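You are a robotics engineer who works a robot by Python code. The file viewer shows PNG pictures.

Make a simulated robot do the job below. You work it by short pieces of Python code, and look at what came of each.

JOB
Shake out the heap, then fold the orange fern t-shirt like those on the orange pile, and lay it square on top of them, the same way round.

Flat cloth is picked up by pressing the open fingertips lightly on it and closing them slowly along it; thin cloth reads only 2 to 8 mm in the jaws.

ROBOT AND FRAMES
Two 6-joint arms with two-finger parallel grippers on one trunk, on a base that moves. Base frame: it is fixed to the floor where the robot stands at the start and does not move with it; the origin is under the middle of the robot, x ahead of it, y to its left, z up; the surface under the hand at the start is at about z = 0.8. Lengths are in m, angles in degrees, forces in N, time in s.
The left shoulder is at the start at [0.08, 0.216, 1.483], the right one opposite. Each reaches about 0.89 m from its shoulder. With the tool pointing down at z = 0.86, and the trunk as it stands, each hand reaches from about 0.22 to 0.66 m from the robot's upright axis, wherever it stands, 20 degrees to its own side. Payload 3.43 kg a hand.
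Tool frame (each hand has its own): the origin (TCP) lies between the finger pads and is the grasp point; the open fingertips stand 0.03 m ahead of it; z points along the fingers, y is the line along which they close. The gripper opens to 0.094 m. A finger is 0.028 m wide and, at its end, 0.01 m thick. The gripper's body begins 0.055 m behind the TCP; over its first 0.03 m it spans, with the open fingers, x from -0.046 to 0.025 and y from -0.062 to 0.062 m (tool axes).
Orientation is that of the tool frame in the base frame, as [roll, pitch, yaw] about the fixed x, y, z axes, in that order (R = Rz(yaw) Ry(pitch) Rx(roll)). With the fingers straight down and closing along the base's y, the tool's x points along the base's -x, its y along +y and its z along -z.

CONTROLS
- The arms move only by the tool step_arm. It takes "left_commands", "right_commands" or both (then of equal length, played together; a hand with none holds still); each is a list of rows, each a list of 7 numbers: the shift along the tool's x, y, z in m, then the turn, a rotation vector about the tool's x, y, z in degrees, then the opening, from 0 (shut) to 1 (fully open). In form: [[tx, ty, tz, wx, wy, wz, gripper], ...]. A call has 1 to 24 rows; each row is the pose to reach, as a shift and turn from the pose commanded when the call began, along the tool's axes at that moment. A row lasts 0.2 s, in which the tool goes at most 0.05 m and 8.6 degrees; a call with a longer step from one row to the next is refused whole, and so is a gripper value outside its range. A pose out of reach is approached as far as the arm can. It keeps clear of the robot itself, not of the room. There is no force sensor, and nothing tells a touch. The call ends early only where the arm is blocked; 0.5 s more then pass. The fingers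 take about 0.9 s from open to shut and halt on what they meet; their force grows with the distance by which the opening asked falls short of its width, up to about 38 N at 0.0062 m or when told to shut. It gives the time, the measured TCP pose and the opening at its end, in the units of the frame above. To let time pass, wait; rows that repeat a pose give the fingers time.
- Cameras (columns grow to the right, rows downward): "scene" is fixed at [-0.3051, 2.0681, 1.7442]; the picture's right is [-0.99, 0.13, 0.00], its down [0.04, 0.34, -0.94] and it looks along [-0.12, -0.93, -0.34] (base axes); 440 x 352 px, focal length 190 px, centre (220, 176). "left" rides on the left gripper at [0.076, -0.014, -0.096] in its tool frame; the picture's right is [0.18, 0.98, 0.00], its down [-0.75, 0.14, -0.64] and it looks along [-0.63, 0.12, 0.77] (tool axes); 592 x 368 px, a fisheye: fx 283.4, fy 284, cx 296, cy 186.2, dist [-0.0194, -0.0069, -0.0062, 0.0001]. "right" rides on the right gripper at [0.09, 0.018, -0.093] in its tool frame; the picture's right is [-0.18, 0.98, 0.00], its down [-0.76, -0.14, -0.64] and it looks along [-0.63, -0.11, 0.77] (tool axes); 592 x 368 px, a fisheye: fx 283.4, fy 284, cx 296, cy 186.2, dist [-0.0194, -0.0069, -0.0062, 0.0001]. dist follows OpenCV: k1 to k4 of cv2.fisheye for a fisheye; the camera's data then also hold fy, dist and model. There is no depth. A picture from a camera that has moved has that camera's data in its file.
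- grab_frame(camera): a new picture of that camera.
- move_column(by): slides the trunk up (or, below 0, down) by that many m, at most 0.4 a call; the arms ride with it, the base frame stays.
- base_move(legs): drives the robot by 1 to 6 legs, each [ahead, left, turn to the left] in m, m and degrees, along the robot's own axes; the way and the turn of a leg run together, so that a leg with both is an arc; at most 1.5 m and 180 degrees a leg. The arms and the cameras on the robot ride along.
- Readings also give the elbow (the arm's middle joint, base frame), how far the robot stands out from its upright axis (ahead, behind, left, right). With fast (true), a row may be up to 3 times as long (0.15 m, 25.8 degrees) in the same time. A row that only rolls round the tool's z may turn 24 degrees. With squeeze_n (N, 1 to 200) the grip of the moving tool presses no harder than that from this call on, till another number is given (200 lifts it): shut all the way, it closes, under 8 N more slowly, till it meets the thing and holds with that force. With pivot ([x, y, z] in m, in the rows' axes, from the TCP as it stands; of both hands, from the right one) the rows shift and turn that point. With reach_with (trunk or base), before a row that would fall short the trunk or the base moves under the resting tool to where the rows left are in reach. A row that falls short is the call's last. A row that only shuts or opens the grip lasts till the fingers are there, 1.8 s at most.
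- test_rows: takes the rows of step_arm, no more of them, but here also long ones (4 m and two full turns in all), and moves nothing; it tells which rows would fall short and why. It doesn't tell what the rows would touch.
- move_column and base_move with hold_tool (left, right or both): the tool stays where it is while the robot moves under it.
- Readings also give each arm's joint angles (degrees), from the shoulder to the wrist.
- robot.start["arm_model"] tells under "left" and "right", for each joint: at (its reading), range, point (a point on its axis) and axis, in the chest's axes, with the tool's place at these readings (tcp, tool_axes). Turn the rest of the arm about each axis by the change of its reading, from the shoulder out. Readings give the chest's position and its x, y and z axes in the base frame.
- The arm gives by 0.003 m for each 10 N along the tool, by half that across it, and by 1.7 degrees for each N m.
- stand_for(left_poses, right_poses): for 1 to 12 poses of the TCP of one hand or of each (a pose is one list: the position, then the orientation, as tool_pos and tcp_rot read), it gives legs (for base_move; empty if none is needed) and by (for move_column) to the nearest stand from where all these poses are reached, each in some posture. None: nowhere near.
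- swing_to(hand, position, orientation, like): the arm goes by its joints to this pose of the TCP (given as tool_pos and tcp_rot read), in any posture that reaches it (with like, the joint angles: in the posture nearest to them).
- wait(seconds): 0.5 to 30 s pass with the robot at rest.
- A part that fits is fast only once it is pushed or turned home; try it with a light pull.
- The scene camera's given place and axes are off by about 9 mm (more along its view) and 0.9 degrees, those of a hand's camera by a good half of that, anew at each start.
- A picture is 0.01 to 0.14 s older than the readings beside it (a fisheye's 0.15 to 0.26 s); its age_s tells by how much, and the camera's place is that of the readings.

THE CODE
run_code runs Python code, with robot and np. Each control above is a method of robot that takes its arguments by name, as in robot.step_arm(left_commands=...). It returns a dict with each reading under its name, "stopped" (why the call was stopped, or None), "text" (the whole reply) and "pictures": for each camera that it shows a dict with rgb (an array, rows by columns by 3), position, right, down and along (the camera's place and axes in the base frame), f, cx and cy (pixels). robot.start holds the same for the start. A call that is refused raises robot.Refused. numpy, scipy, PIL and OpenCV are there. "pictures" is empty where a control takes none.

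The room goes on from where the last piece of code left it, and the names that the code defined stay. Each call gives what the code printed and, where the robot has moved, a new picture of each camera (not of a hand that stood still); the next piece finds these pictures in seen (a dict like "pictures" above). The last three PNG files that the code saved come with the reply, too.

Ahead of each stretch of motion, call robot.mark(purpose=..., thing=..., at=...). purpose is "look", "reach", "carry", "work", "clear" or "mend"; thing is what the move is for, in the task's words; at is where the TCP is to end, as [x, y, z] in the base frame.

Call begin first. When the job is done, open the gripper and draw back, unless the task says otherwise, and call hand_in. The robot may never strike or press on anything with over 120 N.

Request:
begin()

```text
The code runs in /workdir/runs/start0.
time: 0.0
left_tool_pos: [0.3182, 0.4882, 1.0119]
left_tcp_rot: [180.0, 0.0, 180.0]
left_grip_width: 0.094
left_joint angles: [48.9, 3.0, 0.0, 110.8, 0.0, -113.8, -48.8]
left_elbow: [0.117, 0.258, 1.123]
right_tool_pos: [0.5179, 0.0085, 1.0119]
right_tcp_rot: [-179.8, 0.2, 179.8]
right_grip_width: 0.094
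right_joint angles: [-27.2, 23.1, 0.0, 83.2, -0.3, -106.2, 27.3]
right_elbow: [0.237, -0.135, 1.164]
trunk travel left (down, up): [-0.814, 0.026]
robot x, y, heading: [0.0002, -0.0008, 0.2]
stands out: [0.57, 0.33, 0.55, 0.31]
chest position: [0.0003, 0.0001, 1.4824]
chest axes: [[1.0, 0.0, -0.0002], [0.0, 1.0, -0.0001], [0.0002, 0.0001, 1.0]]
at 0 s; pictures: scene, right, left
```

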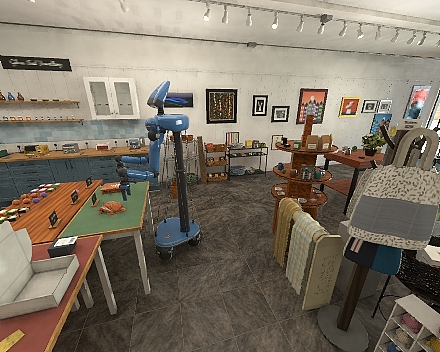

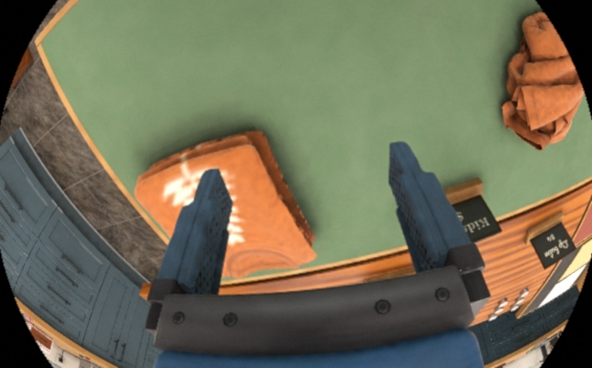

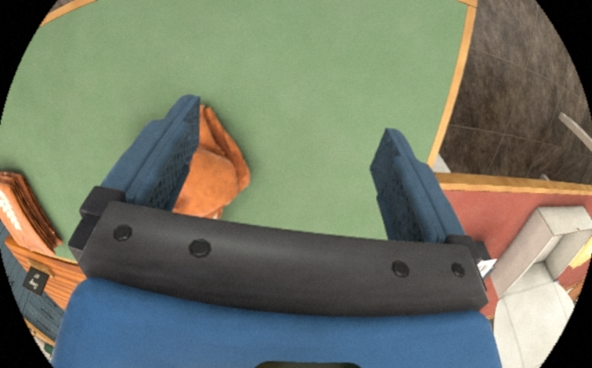

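```python
import numpy as np, cv2
from PIL import Image
print(robot.start.keys())
for k,v in robot.start['pictures'].items():
    print(k,{a:(b if a!='rgb' else b.shape) for a,b in v.items()})
print(robot.start['arm_model'])
P=robot.start['pictures']
Image.fromarray(P['scene']['rgb'][130:330,0:240]).resize((1200,1000),Image.LANCZOS).save('s.png')
Image.fromarray(P['right']['rgb']).resize((1184,736),Image.LANCZOS).save('r.png')
Image.fromarray(P['left']['rgb']).resize((1184,736),Image.LANCZOS).save('l.png')
```

```text
dict_keys(['stopped', 'text', 'time', 'left_tool_pos', 'left_tcp_rot', 'left_grip_width', 'left_joint angles', 'left_elbow', 'right_tool_pos', 'right_tcp_rot', 'right_grip_width', 'right_joint angles', 'right_elbow', 'trunk travel left (down, up)', 'robot x, y, heading', 'stands out', 'chest position', 'chest axes', 'pictures', 'arm_model'])
scene {'position': array([-0.3051,  2.0681,  1.7442]), 'right': array([-0.9919,  0.127 ,  0.    ]), 'down': array([ 0.0434,  0.339 , -0.9398]), 'along': array([-0.1194, -0.9322, -0.3417]), 'f': 189.5, 'cx': 220.0, 'cy': 176.0, 'age_s': 0.093, 'rgb': (352, 440, 3)}
right {'position': array([0.4285, 0.0267, 1.1051]), 'right': array([ 0.1835,  0.983 , -0.0021]), 'down': array([ 0.7542, -0.1395,  0.6417]), 'along': array([ 0.6305, -0.1195, -0.767 ]), 'f': 283.4, 'cx': 296.0, 'cy': 186.2, 'fy': 284.0, 'dist': array([-0.0194, -0.0069, -0.0062,  0.0001]), 'model': 'fisheye', 'age_s': 0.245, 'rgb': (368, 592, 3)}
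left {'position': array([0.242 , 0.474 , 1.1077]), 'right': array([-1.829e-01,  9.831e-01,  7.000e-04]), 'down': array([0.7545, 0.14  , 0.6411]), 'along': array([ 0.6302,  0.1179, -0.7674]), 'f': 283.4, 'cx': 296.0, 'cy': 186.2, 'fy': 284.0, 'dist': array([-0.0194, -0.0069, -0.0062,  0.0001]), 'model': 'fisheye', 'age_s': 0.168, 'rgb': (368, 592, 3)}
{'left': {'at': [48.87, 3.05, 0.0, 110.8, 0.02, -113.8, -48.82], 'range': [[-107.0, 107.0], [-66.0, 124.0], [0.0, 0.0], [2.0, 147.0], [-164.0, 164.0], [-115.0, 115.0], [-172.0, 172.0]], 'point': [[0.0797, 0.2155, 0.1021], [0.0797, 0.2155, 0.0002], [0.0835, 0.2199, -0.1083], [0.1168, 0.2579, -0.3597], [0.1877, 0.3392, -0.3525], [0.3176, 0.4879, -0.2651], [0.3177, 0.488, -0.3351]], 'axis': [[-0.0002, -0.0001, 1.0], [0.7532, -0.6577, 0.0001], [0.0, 0.0, 0.0], [0.7532, -0.6577, 0.0001], [-0.6015, -0.6889, -0.4044], [0.7532, -0.6578, 0.0004], [-0.0009, -0.0005, 1.0]], 'slides': [False, False, False, False, False, False, False], 'tcp': [0.3178, 0.488, -0.4701], 'tool_axes': [[-1.0, -0.0007, -0.0009], [-0.0007, 1.0, 0.0005], [0.0009, 0.0005, -1.0]]}, 'right': {'at': [-27.21, 23.09, 0.0, 83.18, -0.28, -106.18, 27.34], 'range': [[-107.0, 107.0], [-66.0, 124.0], [0.0, 0.0], [2.0, 147.0], [-164.0, 164.0], [-115.0, 115.0], [-172.0, 172.0]], 'point': [[0.0797, -0.2158, 0.1021], [0.0797, -0.2158, 0.0002], [0.1177, -0.1963, -0.0998], [0.2364, -0.1352, -0.3187], [0.3324, -0.0858, -0.3257], [0.5168, 0.009, -0.2652], [0.517, 0.0087, -0.3352]], 'axis': [[0.0002, 0.0001, -1.0], [0.4573, -0.8893, 0.0], [0.0, 0.0, 0.0], [0.4573, -0.8893, 0.0], [0.8536, 0.439, 0.2803], [0.4561, -0.8899, 0.0048], [0.0037, -0.0035, -1.0]], 'slides': [False, False, False, False, False, False, False], 'tcp': [0.5175, 0.0083, -0.4702], 'tool_axes': [[-1.0, 0.0036, -0.0037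], [0.0036, 1.0, -0.0034], [0.0037, -0.0035, -1.0]]}}
at 0 s; pictures: s.png, r.png, l.png
```

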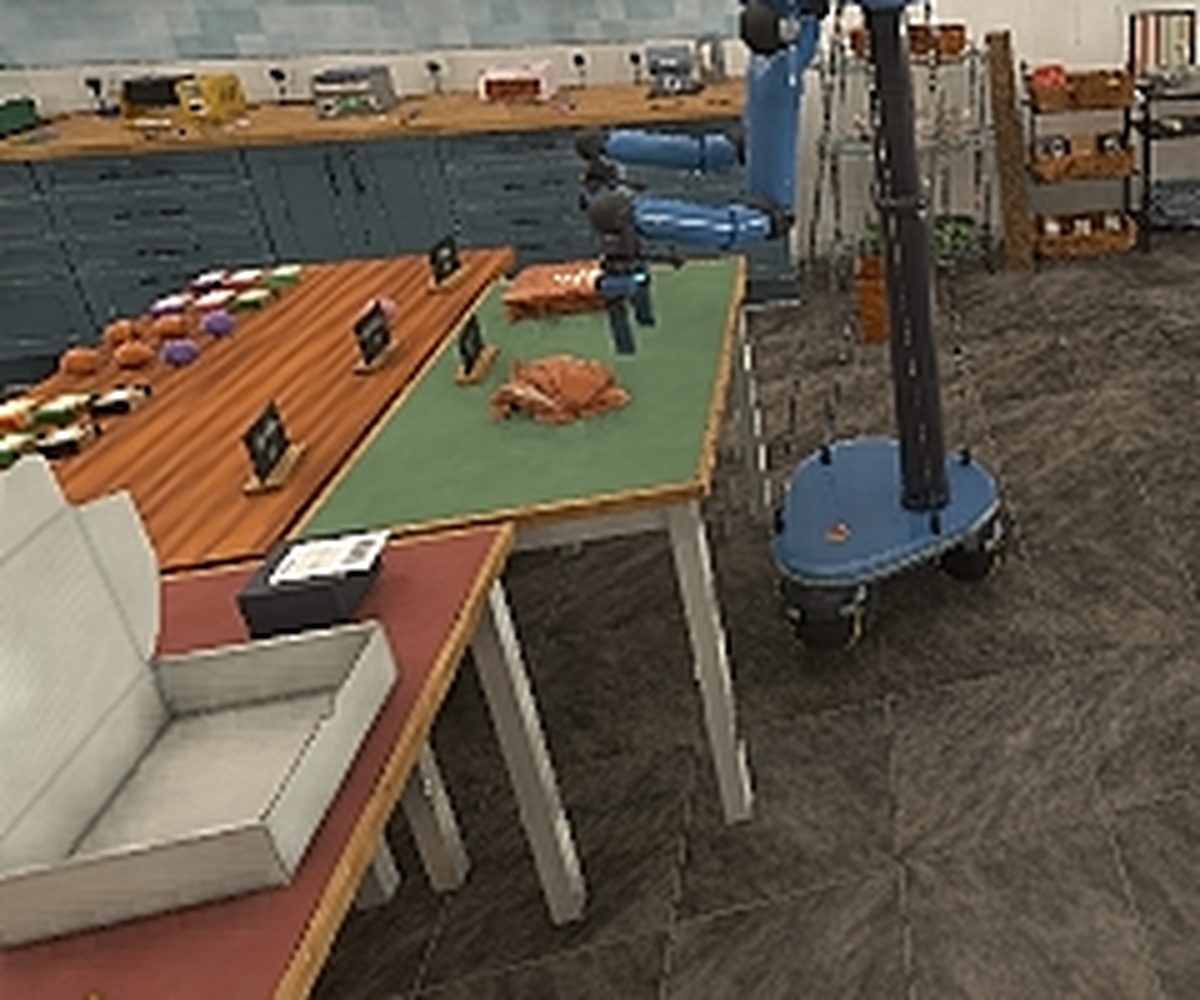

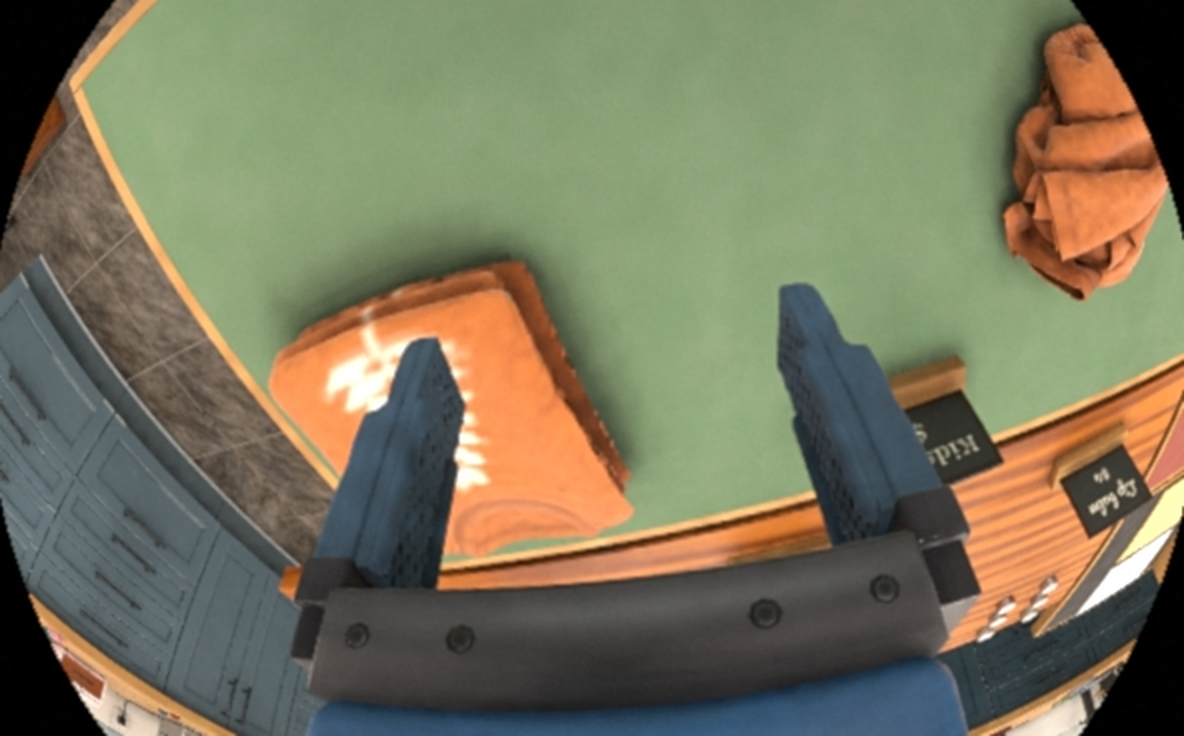

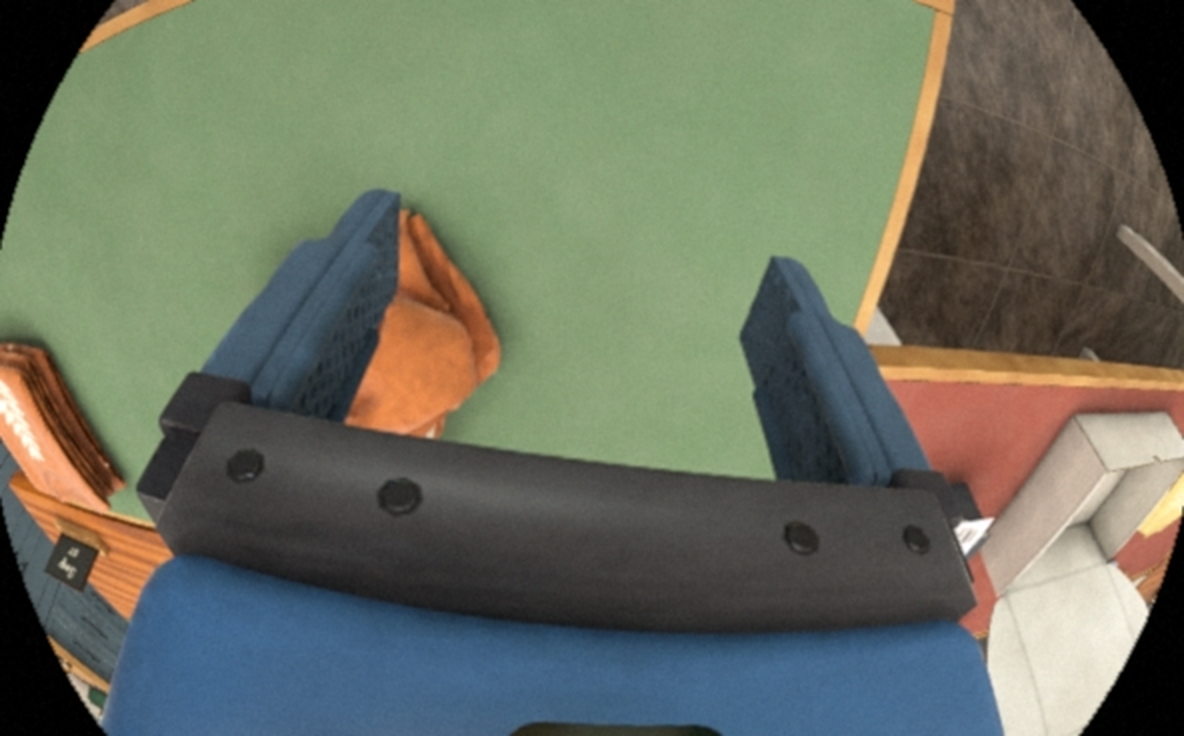

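```python
from scipy.spatial.transform import Rotation as Rot
def proj(c,X):
    X=np.asarray(X,float); d=X-c['position']
    x=d@c['right']; y=d@c['down']; z=d@c['along']
    if c.get('model')=='fisheye':
        r=np.hypot(x,y); th=np.arctan2(r,z); k=c['dist']
        td=th*(1+k[0]*th**2+k[1]*th**4+k[2]*th**6+k[3]*th**8)
        s=td/np.maximum(r,1e-9)
        u=c['cx']+c['f']*x*s; v=c['cy']+c['fy']*y*s
        u=np.where(th>1.35,-1e4,u)
        return np.stack([u,v],-1)
    zz=np.where(z>1e-3,z,1e-3)
    return np.stack([c['cx']+c['f']*x/zz,c['cy']+c['f']*y/zz],-1)
def ray(c,u,v):
    if c.get('model')=='fisheye':
        a=(u-c['cx'])/c['f']; b=(v-c['cy'])/c['fy']; td=np.hypot(a,b); th=td; k=c['dist']
        for i in range(20):
            f=th*(1+k[0]*th**2+k[1]*th**4+k[2]*th**6+k[3]*th**8)-td
            df=1+3*k[0]*th**2+5*k[1]*th**4+7*k[2]*th**6+9*k[3]*th**8
            th-=f/df
        s=np.sin(th)/max(td,1e-9)
        d=c['right']*a*s+c['down']*b*s+c['along']*np.cos(th)
    else:
        d=c['right']*(u-c['cx'])/c['f']+c['down']*(v-c['cy'])/c['f']+c['along']
    return d/np.linalg.norm(d)
def hit(c,u,v,z=0.8):
    d=ray(c,u,v); return c['position']+d*(z-c['position'][2])/d[2]
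def tri(*obs):
    A=np.zeros((3,3));b=np.zeros(3)
    for c,u,v in obs:
        d=ray(c,u,v);M=np.eye(3)-np.outer(d,d);A+=M;b+=M@c['position']
    X=np.linalg.solve(A,b)
    return X,[round(float(np.linalg.norm(np.cross(X-c['position'],ray(c,u,v)))),4) for c,u,v in obs]
def ortho(c,z=0.8,xr=(0.0,1.0),yr=(-0.6,0.9),ppm=800,grid=0.1,name=None):
    # up = +x, left = +y
    H=int((xr[1]-xr[0])*ppm);W=int((yr[1]-yr[0])*ppm)
    xs=xr[1]-(np.arange(H)+.5)/ppm; ys=yr[1]-(np.arange(W)+.5)/ppm
    X=np.stack([np.repeat(xs[:,None],W,1),np.repeat(ys[None],H,0),np.full((H,W),z)],-1)
    uv=proj(c,X).astype(np.float32)
    im=cv2.remap(c['rgb'],uv[...,0],uv[...,1],cv2.INTER_CUBIC)
    if grid:
        im=im.copy(); ov=im.copy()
        for x in np.arange(np.ceil(xr[0]/grid-1e-6)*grid,xr[1],grid):
            r=int((xr[1]-x)*ppm);cv2.line(ov,(0,r),(W,r),(255,255,255),1)
        for y in np.arange(np.ceil(yr[0]/grid-1e-6)*grid,yr[1],grid):
            q=int((yr[1]-y)*ppm);cv2.line(ov,(q,0),(q,H),(255,255,255),1)
        im=cv2.addWeighted(im,0.7,ov,0.3,0)
        for x in np.arange(np.ceil(xr[0]/grid-1e-6)*grid,xr[1],grid):
            r=int((xr[1]-x)*ppm);cv2.putText(im,'%.2f'%x,(2,r-2),0,0.45,(255,255,0),1)
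        for y in np.arange(np.ceil(yr[0]/grid-1e-6)*grid,yr[1],grid):
            q=int((yr[1]-y)*ppm);cv2.putText(im,'%.2f'%y,(q+2,12),0,0.45,(255,255,0),1)
    if name: Image.fromarray(im).save(name)
    return im
P0=P
ortho(P['right'],name='r.png');ortho(P['left'],name='l.png');ortho(P['scene'],name='s.png');
```

```text
at 0 s; pictures: r.png, l.png, s.png
```

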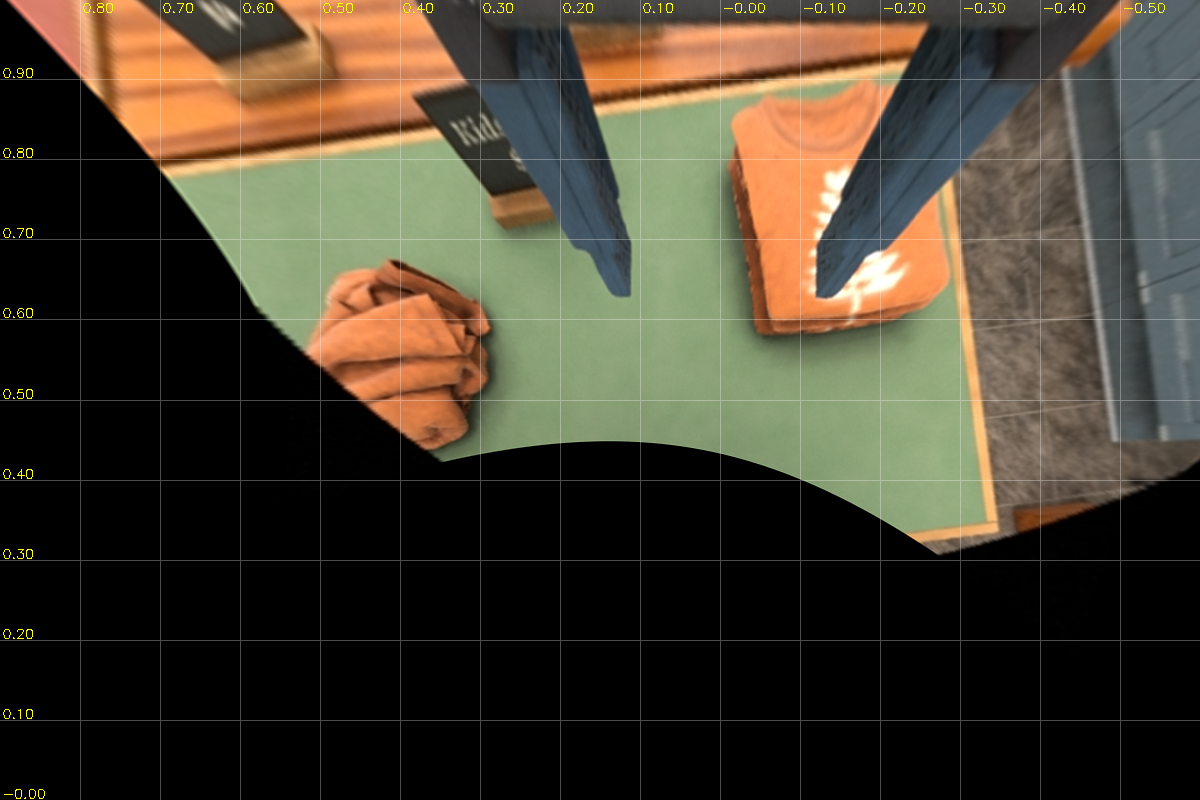

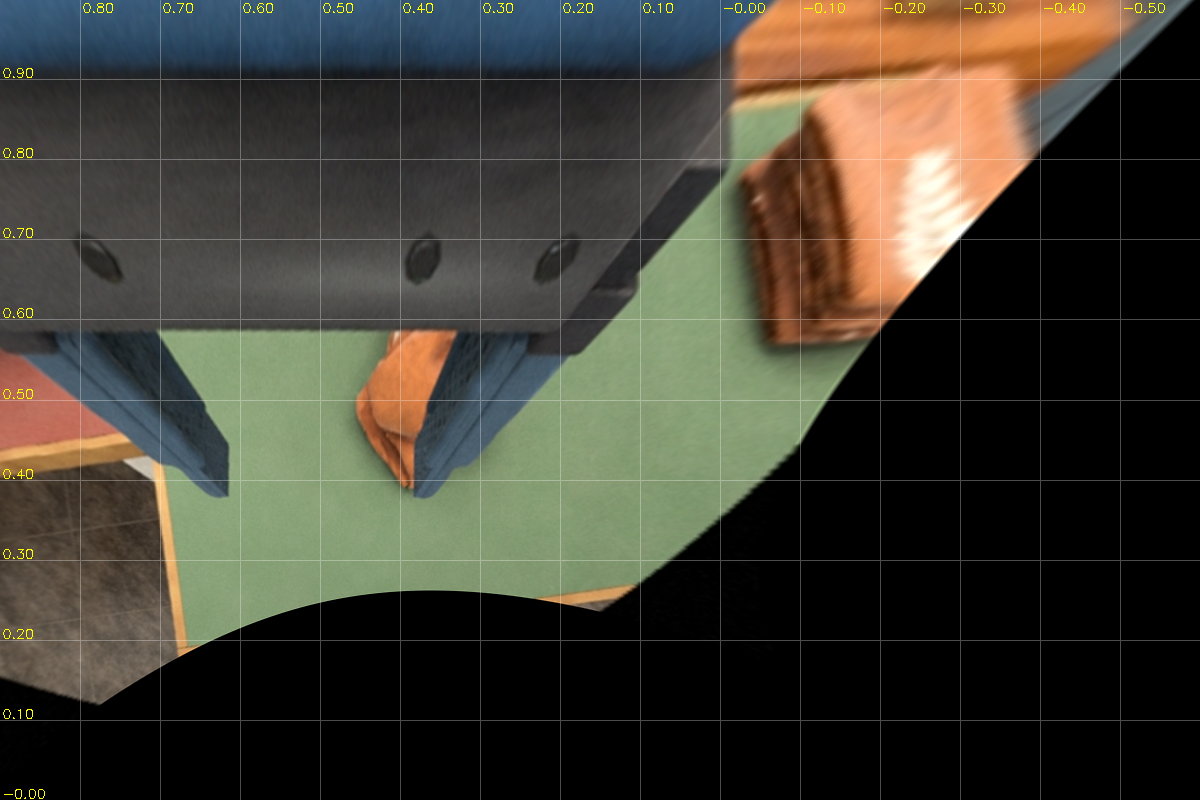

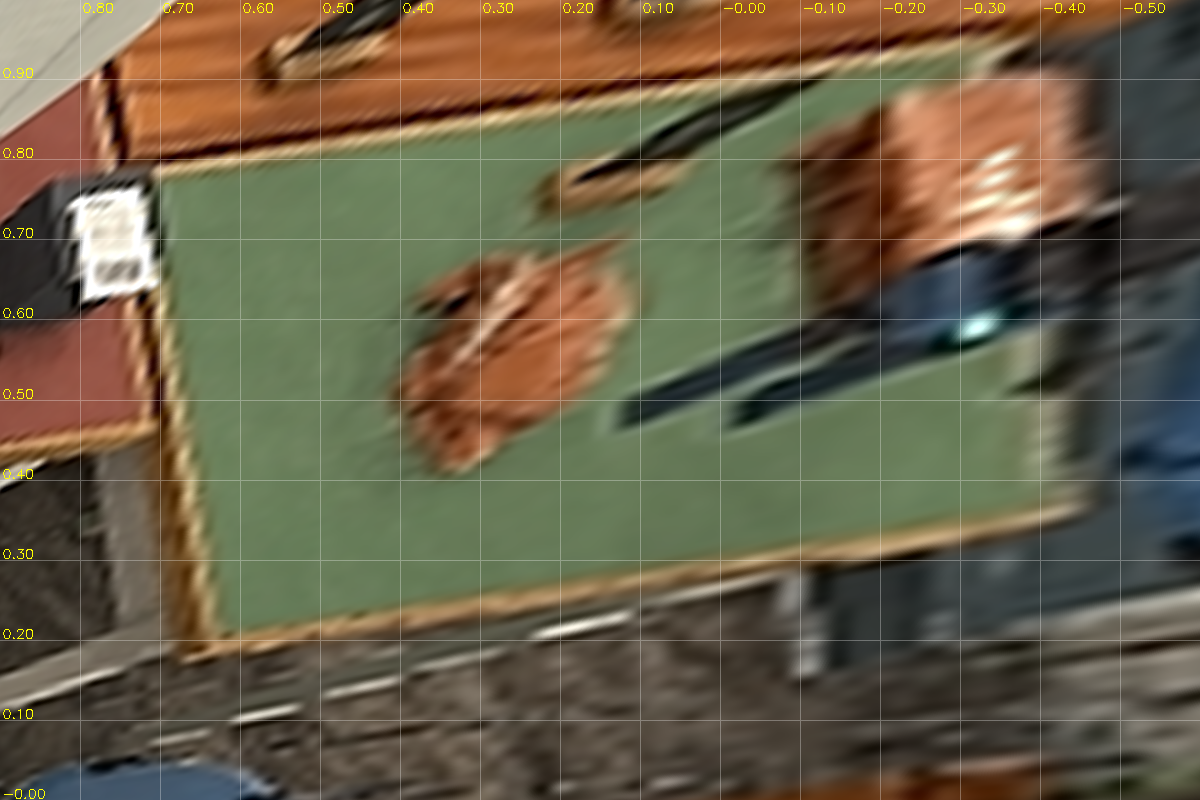

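```python
rows=[]
for z in (0.84,0.855,0.87):
    a=ortho(P0['right'],z,(0.5,0.9),(-0.32,0.08),1000,0.05);b=ortho(P0['left'],z,(0.5,0.9),(-0.32,0.08),1000,0.05)
    rows.append(np.vstack([a,b]))
Image.fromarray(np.hstack(rows)).save('a.png')
Image.fromarray(P0['right']['rgb'][110:300,120:340]).resize((1100,950),Image.LANCZOS).save('b.png')
ortho(P0['scene'],0.22,(-0.5,0.5),(-0.6,0.6),700,name='c.png');
```

```text
at 0 s; pictures: a.png, b.png, c.png
```

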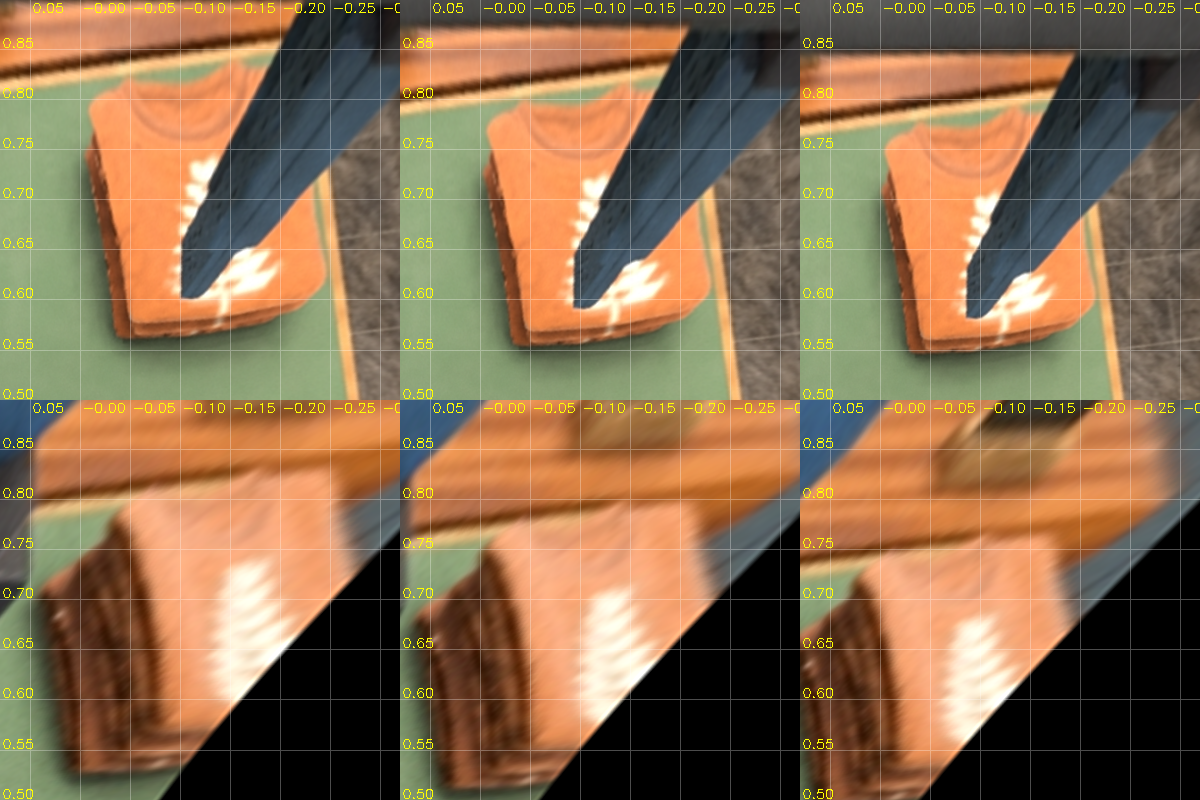

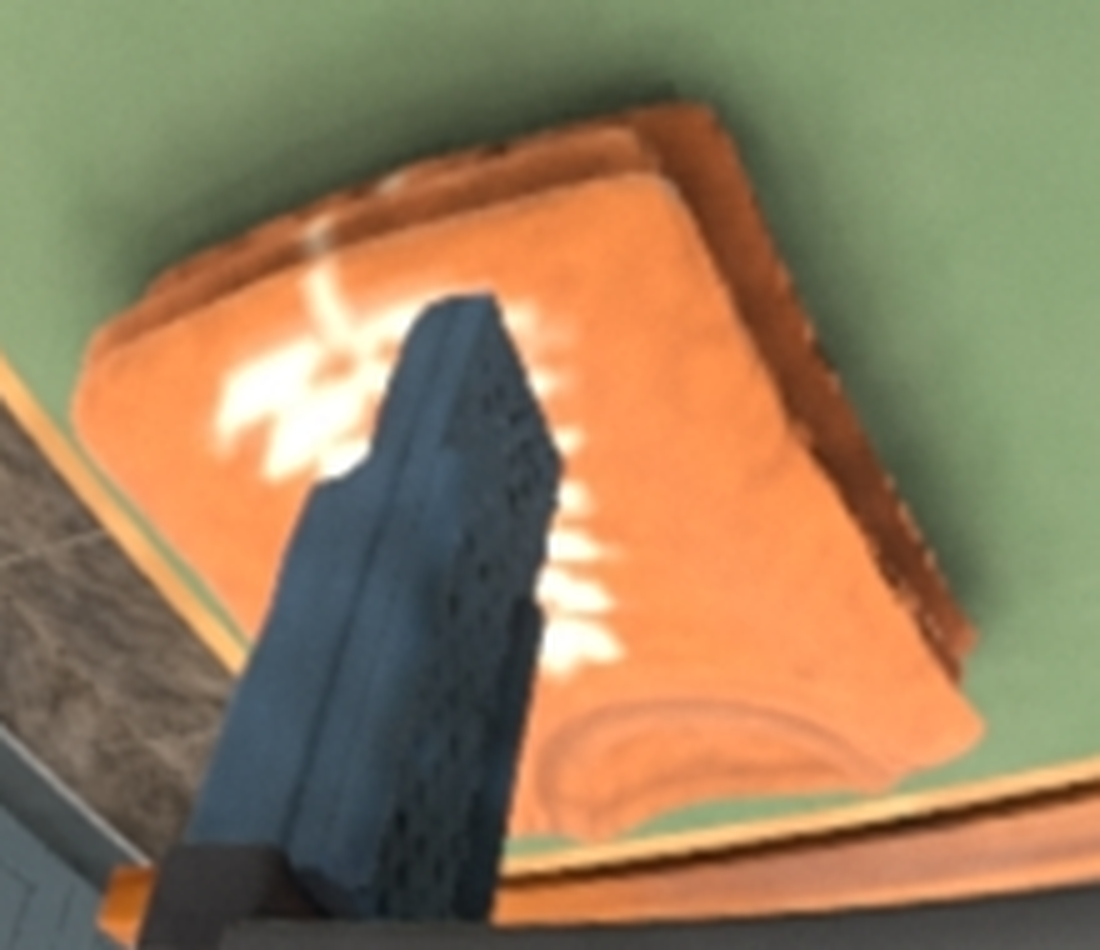

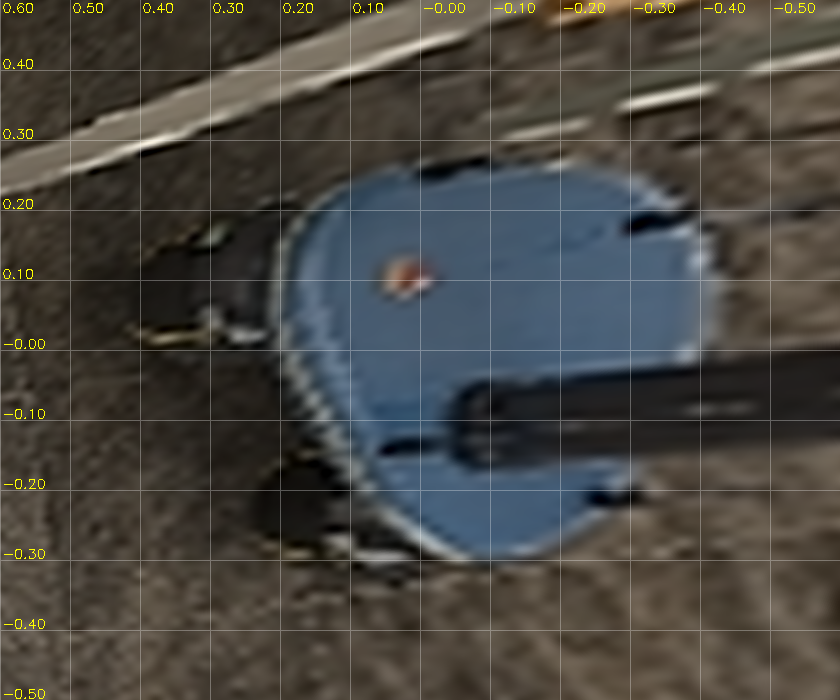

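```python
AM=robot.start['arm_model']
S={'r':robot.start}
def RM(rpy): return Rot.from_euler('xyz',rpy,degrees=True).as_matrix()
def fk(h,q,full=False):
    m=AM[h];p=np.array(m['tcp']);R=np.array(m['tool_axes']).T
    pts=[np.array(x,float) for x in m['point']]
    for i in range(6,-1,-1):
        if i==2: continue
        ax=np.array(m['axis'][i]);ax=ax/np.linalg.norm(ax)
        Q=Rot.from_rotvec(ax*np.radians(q[i]-m['at'][i])).as_matrix();o=np.array(m['point'][i])
        p=o+Q@(p-o);R=Q@R
        for j in range(i+1,7): pts[j]=o+Q@(pts[j]-o)
    return (p,R,pts) if full else (p,R)
from scipy.optimize import least_squares
IDX=[0,1,3,4,5,6]
def chest(r=None):
    r=r or S['r'];return np.array(r['chest position'],float),np.array(r['chest axes'],float).T
def ik(h,p,R,q0=None,ch=None):
    cp,cR=ch if ch is not None else chest()
    pl=cR.T@(np.array(p)-cp);Rl=cR.T@R
    q0=np.array(q0 if q0 is not None else S['r'][h+'_joint angles'],float)
    rg=np.array(AM[h]['range'])[IDX]
    def f(x):
        q=np.zeros(7);q[IDX]=x;a,b=fk(h,q)
        return np.r_[a-pl,0.3*Rot.from_matrix(b@Rl.T).as_rotvec()]
    s=least_squares(f,np.clip(q0[IDX],rg[:,0]+.01,rg[:,1]-.01),bounds=(rg[:,0],rg[:,1]),x_scale=50)
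    q=np.zeros(7);q[IDX]=s.x
    return q.round(1),round(float(np.linalg.norm(s.fun)),4)
CMD={};GR={'left':1.0,'right':1.0}
def sync(r,hands=('left','right')):
    S['r']=r
    for h in hands: CMD[h]=(np.array(r[h+'_tool_pos'],float),RM(r[h+'_tcp_rot']))
sync(robot.start)
# table frame: u away from the robot, v to the left
TA=np.radians(8.4);RT=Rot.from_euler('z',TA).as_matrix()
def T(u,v,z): return RT@np.array([u,v,z],float)
def iT(p): return (RT.T@np.array(p,float)).round(4)
def tc(c):
    d=dict(c)
    for k in ('position','right','down','along'): d[k]=RT.T@np.array(c[k])
    return d
def show(r=None):
    r=r or S['r']
    print('t',r['time'],'stopped',r['stopped'],'base',r['robot x, y, heading'],'chest z',r['chest position'][2])
    for h in ('left','right'): print(h,'T',iT(r[h+'_tool_pos']),'rot',r[h+'_tcp_rot'],'w',r[h+'_grip_width'],'q',r[h+'_joint angles'])
robot.mark(purpose='reach',thing='the heap',at=[0.47,0.36,1.01])
r=robot.base_move(legs=[[-0.02,0.28,8.2]]);sync(r);show();print(r['text'])
```

```text
t 2.2 stopped None base [-0.0428, 0.2762, 8.4] chest z 1.4824
left T [0.3158 0.7711 1.0107] rot [-179.8, 0.1, -171.4] w 0.094 q [48.9, 3.1, 0.0, 110.8, 0.1, -113.8, -48.8]
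right T [0.517  0.292  1.0121] rot [-179.6, 0.2, -171.6] w 0.094 q [-27.2, 23.1, 0.0, 83.2, -0.3, -106.2, 27.4]
time: 2.2
left_tool_pos: [0.1998, 0.809, 1.0107]
left_tcp_rot: [-179.8, 0.1, -171.4]
left_grip_width: 0.094
left_joint angles: [48.9, 3.1, 0.0, 110.8, 0.1, -113.8, -48.8]
left_elbow: [0.036, 0.549, 1.123]
right_tool_pos: [0.4688, 0.3644, 1.0121]
right_tcp_rot: [-179.6, 0.2, -171.6]
right_grip_width: 0.094
right_joint angles: [-27.2, 23.1, 0.0, 83.2, -0.3, -106.2, 27.4]
right_elbow: [0.213, 0.178, 1.164]
trunk travel left (down, up): [-0.814, 0.026]
robot x, y, heading: [-0.0428, 0.2762, 8.4]
stands out: [0.57, 0.36, 0.55, 0.35]
chest position: [-0.0422, 0.2802, 1.4824]
chest axes: [[0.9888, 0.149, 0.0002], [-0.149, 0.9888, -0.0029], [-0.0006, 0.0028, 1.0]]
at 2 s; pictures: scene, right, left
```

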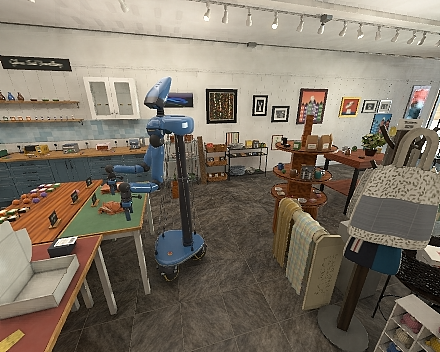

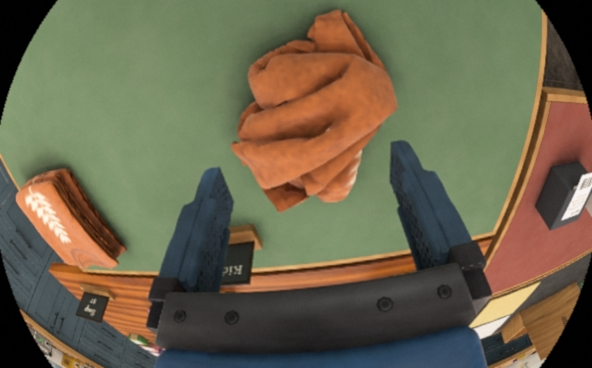

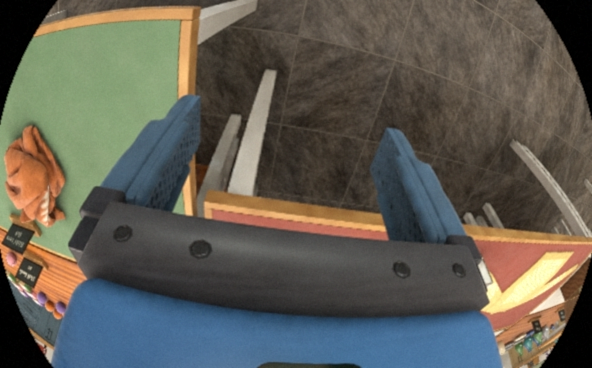

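```python
P1={k:robot.grab_frame(camera=k)['pictures'][k] for k in ('right','left','scene')}
ortho(tc(P1['right']),0.82,(0.42,0.76),(0.12,0.46),3000,0.05,'a.png')
ortho(tc(P1['left']),0.82,(0.42,0.76),(0.12,0.46),2400,0.05,'b.png')
ortho(tc(P1['right']),0.8,(0.2,1.0),(-0.5,0.8),900,0.1,'c.png');
```

```text
at 2 s; pictures: a.png, b.png, c.png
```

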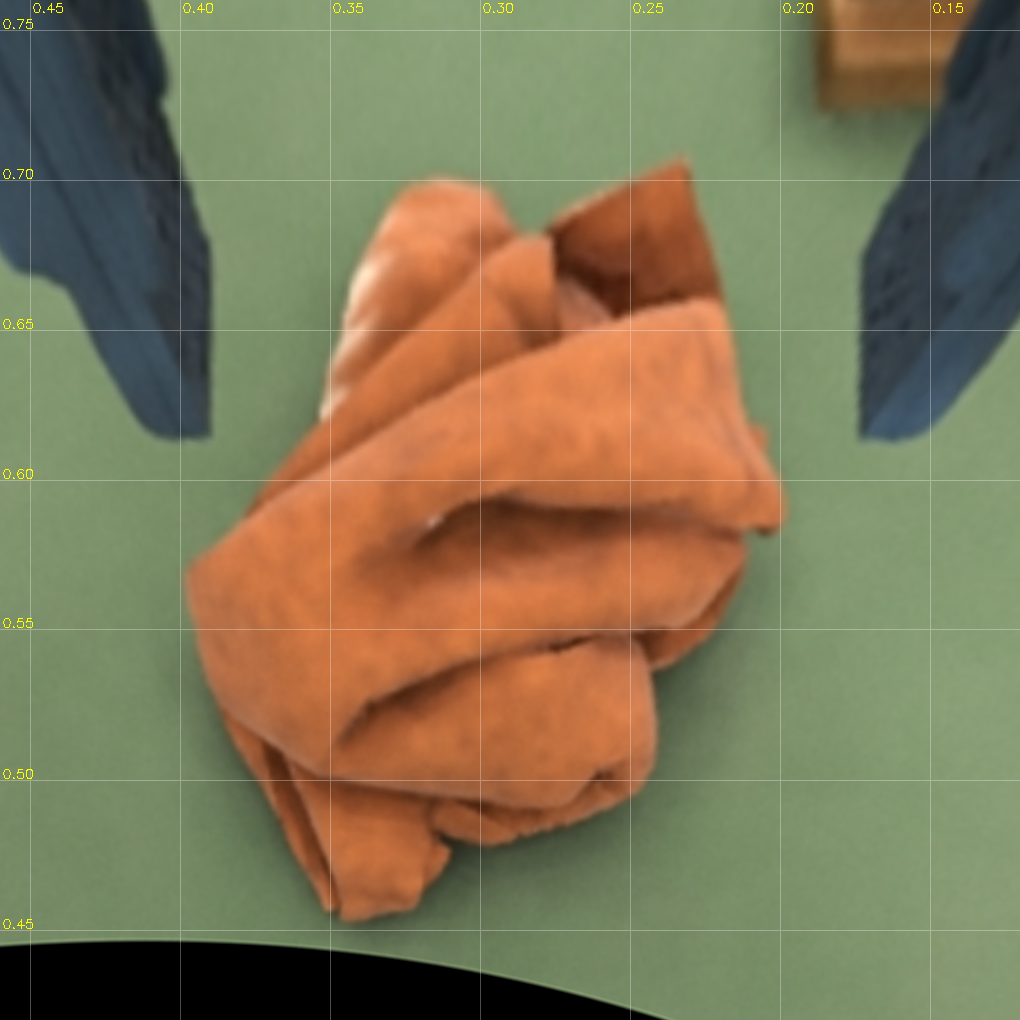

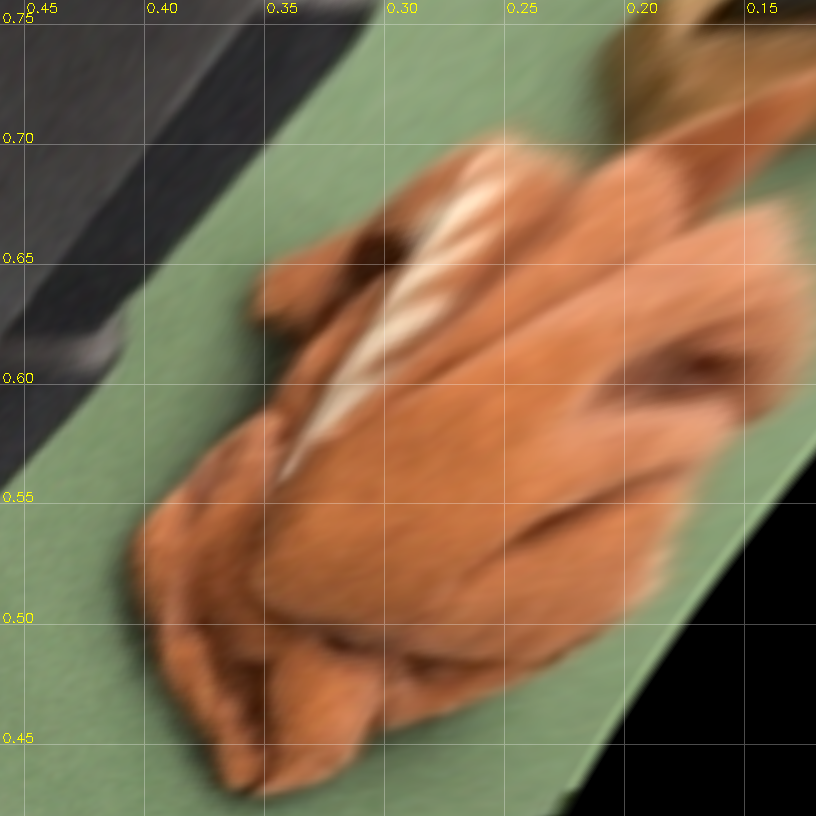

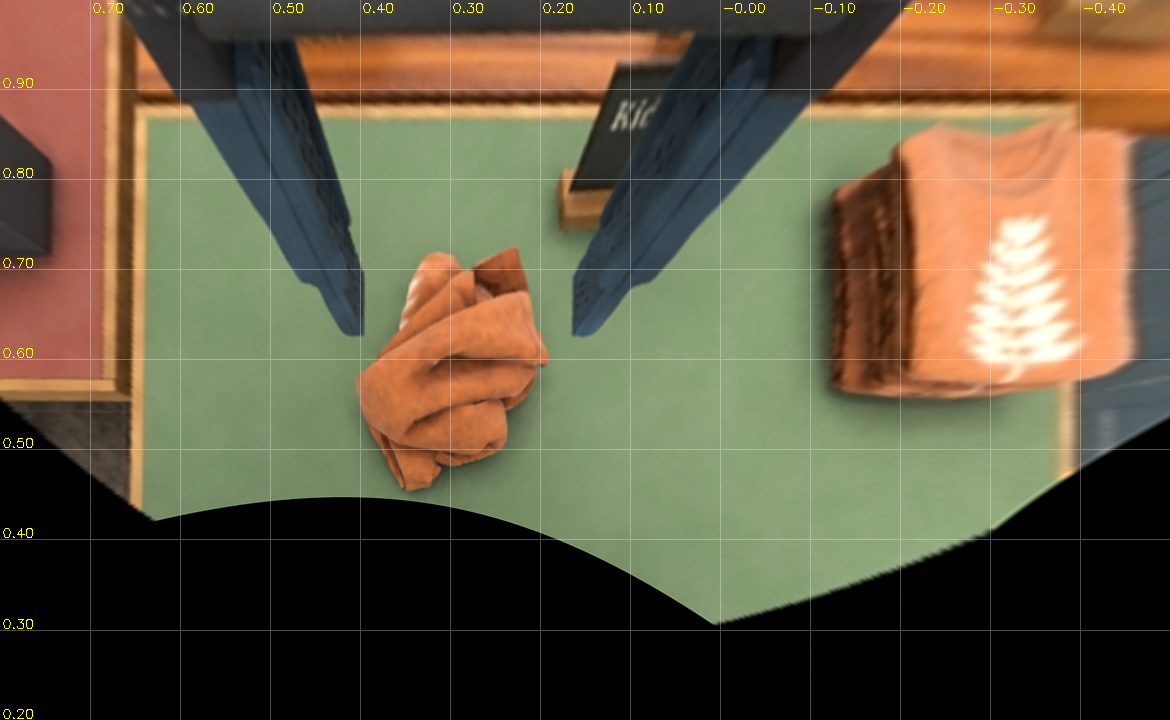

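```python
def zoom(c,box,s,name,rot=False,gamma=1.0):
    x0,y0,x1,y1=box
    im=c['rgb'][y0:y1,x0:x1].astype(np.float32)/255
    im=(np.clip(im,0,1)**gamma*255).astype(np.uint8)
    im=np.array(Image.fromarray(im).resize(((x1-x0)*s,(y1-y0)*s),Image.BICUBIC))
    for x in range((x0+19)//20*20,x1,20):
        cv2.line(im,(int((x-x0+.5)*s),0),(int((x-x0+.5)*s),8),(255,255,0),1);cv2.putText(im,str(x),(int((x-x0)*s)-8,22),0,0.4,(255,255,0),1)
    for y in range((y0+19)//20*20,y1,20):
        cv2.line(im,(0,int((y-y0+.5)*s)),(8,int((y-y0+.5)*s)),(255,255,0),1);cv2.putText(im,str(y),(10,int((y-y0+.5)*s)+4),0,0.4,(255,255,0),1)
    if name: Image.fromarray(im).save(name)
    return im
def avg(cam,n=4):
    L=[robot.grab_frame(camera=cam)['pictures'][cam] for i in range(n)]
    c=dict(L[-1]);c['rgb']=np.mean([x['rgb'] for x in L],0).round().astype(np.uint8);return c
P1['right']=avg('right')
zoom(P0['right'],(480,0,592,160),6,'a.png',gamma=0.85)
zoom(P1['right'],(215,0,415,220),5,'b.png',gamma=0.85);
```

```text
at 2 s; pictures: a.png, b.png
```

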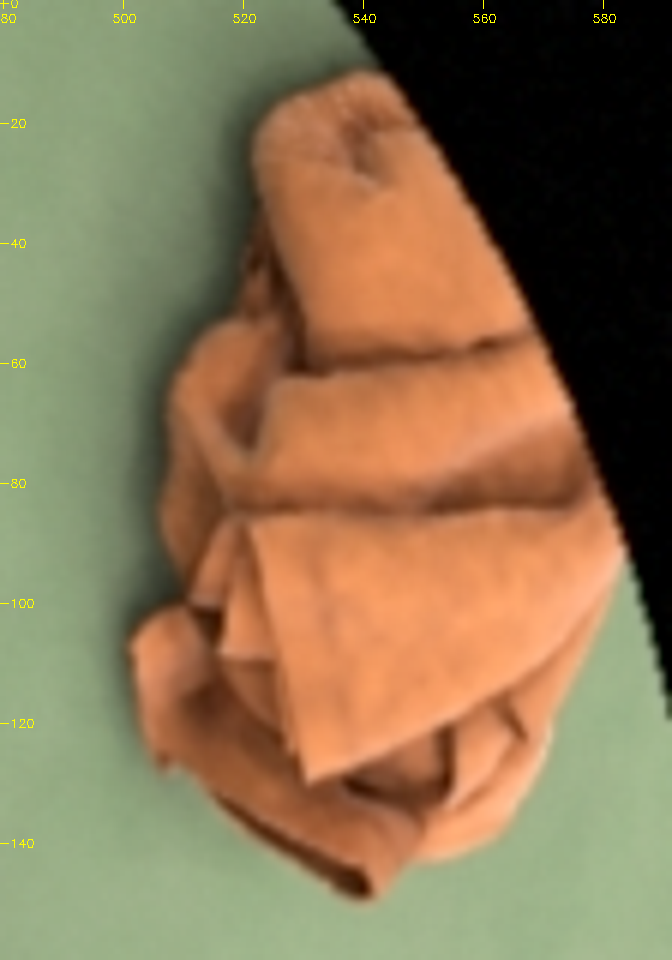

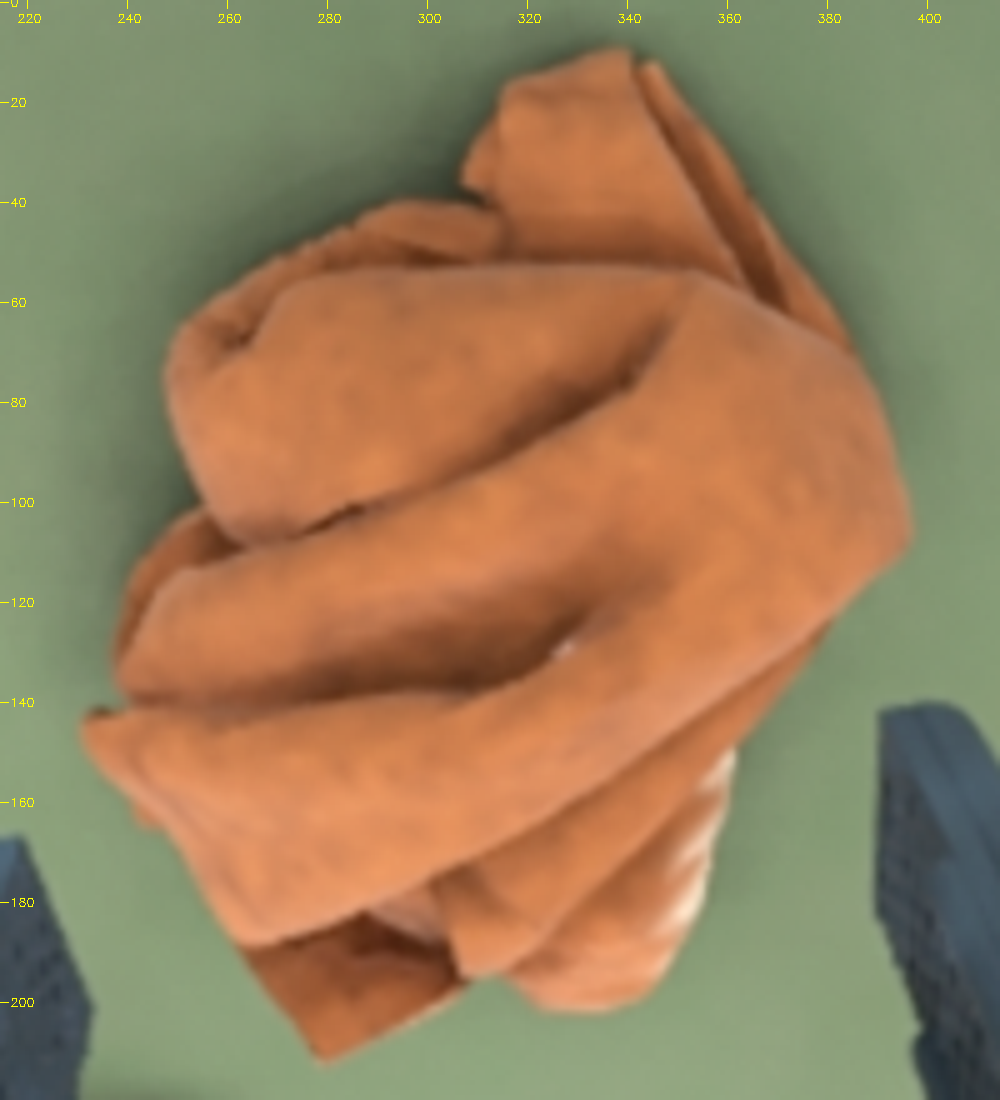

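```python
a,b=tc(P0['right']),tc(P1['right'])
for n,p,q in (('A',(530.5,129.5),(263,188)),('B',(521,86),(231,144)),('C',(541,149),(280,212)),('D',(524,63),(250,114))):
    print(n,tri((a,*p),(b,*q)))
print('left cam px of A',proj(tc(P1['left']),tri((a,530.5,129.5),(b,263,188))[0]))
def OR(yaw=0,tilt=0,az=0):
    # tool down, spun by yaw about the vertical, then fingers leaned by tilt toward azimuth az (table frame)
    R=Rot.from_euler('z',yaw,degrees=True).as_matrix()@np.diag([-1.,1,-1])
    ax=np.array([np.sin(np.radians(az)),-np.cos(np.radians(az)),0])
    return RT@Rot.from_rotvec(ax*np.radians(tilt)).as_matrix()@R
for nm,p,R in (('grasp',T(0.62,0.245,0.875),OR(90)),('grasp-',T(0.62,0.245,0.875),OR(-90)),('g0',T(0.62,0.245,0.875),OR(0)),
   ('high',T(0.5,0.3,1.45),OR(90,80,20)),('high2',T(0.5,0.3,1.5),OR(90,70,30)),('high3',T(0.55,0.3,1.5),OR(0,70,30)),('high4',T(0.55,0.3,1.5),OR(90,60,30))):
    print(nm,ik('right',p,R))
```

```text
A (array([0.6431877 , 0.22706421, 0.84099892]), [0.0013, 0.0013])
B (array([0.57730716, 0.20542397, 0.83533578]), [0.0011, 0.0011])
C (array([0.6705748 , 0.24318714, 0.85703308]), [0.0002, 0.0002])
D (array([0.55563236, 0.23105946, 0.81323971]), [0.0017, 0.0017])
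left cam px of A [ 26.57057966 212.32061687]
grasp (array([-18.1,  48.7,   0. ,  12.5,   0.2, -60.1, -71.8]), 0.0115)
grasp- (array([-18.1,  48.7,   0. ,  12.5,   0.2, -60.1, 108.2]), 0.0114)
g0 (array([-18.1,  48.7,   0. ,  12.5,   0.2, -60.1,  18.2]), 0.0114)
high (array([-35.1,  27.2,   0. , 144.2, -15. , -91.6, -67.6]), 0.0)
high2 (array([ -28. ,   44.4,    0. ,  140.8,    2. , -115. ,  -59.6]), 0.0009)
high3 (array([ -23.9,   45.3,    0. ,  132.6,    5.9, -107.8,   29.9]), 0.0)
high4 (array([ -24. ,   49.4,    0. ,  127.7,    5.9, -115. ,  -60.1]), 0.0146)
at 2 s; pictures: none, as the robot has not moved
```

```python
from scipy.interpolate import PchipInterpolator, CubicSpline
from scipy.spatial.transform import Slerp
def path(h,wps,n=None,step=0.04,ang=7.0,ease=0.5,ts=None):
    p0,R0=CMD[h]
    Ps=[p0]+[np.array(w[0],float) for w in wps];Rs=[R0]+[w[1] for w in wps]
    Gs=[GR[h]]
    for w in wps: Gs.append(w[2] if len(w)>2 and w[2] is not None else Gs[-1])
    cost=[max(np.linalg.norm(Ps[i+1]-Ps[i])/step,np.degrees(Rot.from_matrix(Rs[i+1]@Rs[i].T).magnitude())/ang,1e-3) for i in range(len(wps))]
    s=np.r_[0,np.cumsum(cost)];tot=s[-1];s=s/tot
    if ts is not None: s=np.r_[0,ts]
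    f=PchipInterpolator(s,np.array(Ps));sl=Slerp(s,Rot.from_matrix(np.array(Rs)))
    def ev(n):
        t=np.arange(1,n+1)/n;t=np.clip((1-ease)*t+ease*(3*t*t-2*t**3),0,1)
        return [(f(x),sl(x).as_matrix(),float(np.interp(x,s,Gs))) for x in t]
    return ev,max(1,int(np.ceil(tot*(1+0.3*ease))))
def okstep(h,L,k=1):
    p,R=CMD[h]
    for a,b,g in L:
        if np.linalg.norm(a-p)>0.0495*k or np.degrees(Rot.from_matrix(b@R.T).magnitude())>8.5*k: return False
        p,R=a,b
    return True
def torows(h,L):
    p0,R0=CMD[h]
    return [[float(x) for x in np.r_[R0.T@(p-p0),Rot.from_matrix(R0.T@R).as_rotvec(degrees=True),np.clip(g,0,1)]] for p,R,g in L]
def plan(n=None,**kw):
    hs={h:kw.pop(h) for h in ('left','right') if h in kw}
    E={h:path(h,w,**kw) for h,w in hs.items()}
    n=n or max(e[1] for e in E.values())
    while True:
        L={h:e[0](n) for h,e in E.items()}
        if all(okstep(h,l) for h,l in L.items()): return L
        n+=1
def check(L,every=1):
    for h,l in L.items():
        q=S['r'][h+'_joint angles'];worst=0;mj=0;qs=[]
        for p,R,g in l:
            q2,e=ik(h,p,R,q);mj=max(mj,np.abs(q2-np.array(q)).max());q=q2;worst=max(worst,e);qs.append(q)
        qs=np.array(qs)
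        print(h,'rows',len(l),'worst',worst,'maxjump',round(mj,1),'end',q,'elbow rng',qs[:,3].min(),qs[:,3].max(),'wrist',qs[:,5].min(),qs[:,5].max())
def test(L):
    r=robot.test_rows(**{h+'_commands':torows(h,l[:: max(1,int(np.ceil(len(l)/23)))]+[l[-1]]) for h,l in L.items()});print(r['text'])
def run(L,quiet=False,**kw):
    n=len(next(iter(L.values())))
    k=int(np.ceil(n/24));cuts=[round(i*n/k) for i in range(k+1)]
    for i,j in zip(cuts,cuts[1:]):
        r=robot.step_arm(**{h+'_commands':torows(h,l[i:j]) for h,l in L.items()},**kw);S['r']=r
        for h,l in L.items():
            CMD[h]=l[j-1][:2];GR[h]=l[j-1][2]
        if r['stopped']:
            print('STOPPED',r['text']);sync(r,list(L));break
    for h in L:
        e=np.array(r[h+'_tool_pos'])-CMD[h][0]
        if not quiet: print(h,'err mm',(iT(e)*1000).round(1),'deg',round(np.degrees(Rot.from_matrix(RM(r[h+'_tcp_rot'])@CMD[h][1].T).magnitude()),1))
    if not quiet: show()
    return r
def mark(p,t,at): robot.mark(purpose=p,thing=t,at=[round(float(x),3) for x in at])
Rg=OR(111,15,10);tip=T(0.626,0.243,0.824)
pg=tip-Rg[:,2]*0.03
pre=pg-Rg[:,2]*0.07
Rl=OR(-40,50,-35)
L=plan(right=[(pre,Rg,0.6)],left=[(T(0.40,0.60,1.05),Rl,1.0)])
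check(L);test(L)
print(ik('right',pg,Rg))
```

```text
left rows 19 worst 0 maxjump 3.3 end [ 44.6 -12.4   0.  120.2  49.  -93.9 -75. ] elbow rng 111.7 122.0 wrist -113.4 -93.9
right rows 19 worst 0 maxjump 7.7 end [-19.   23.8   0.   64.4  -2.3 -73.3 -91.5] elbow rng 64.4 82.4 wrist -105.4 -73.3
every row is in reach
(array([-18.7,  33.8,   0. ,  34.7,  -2.6, -53.6, -90.9]), 0.0)
at 2 s; pictures: scene
```

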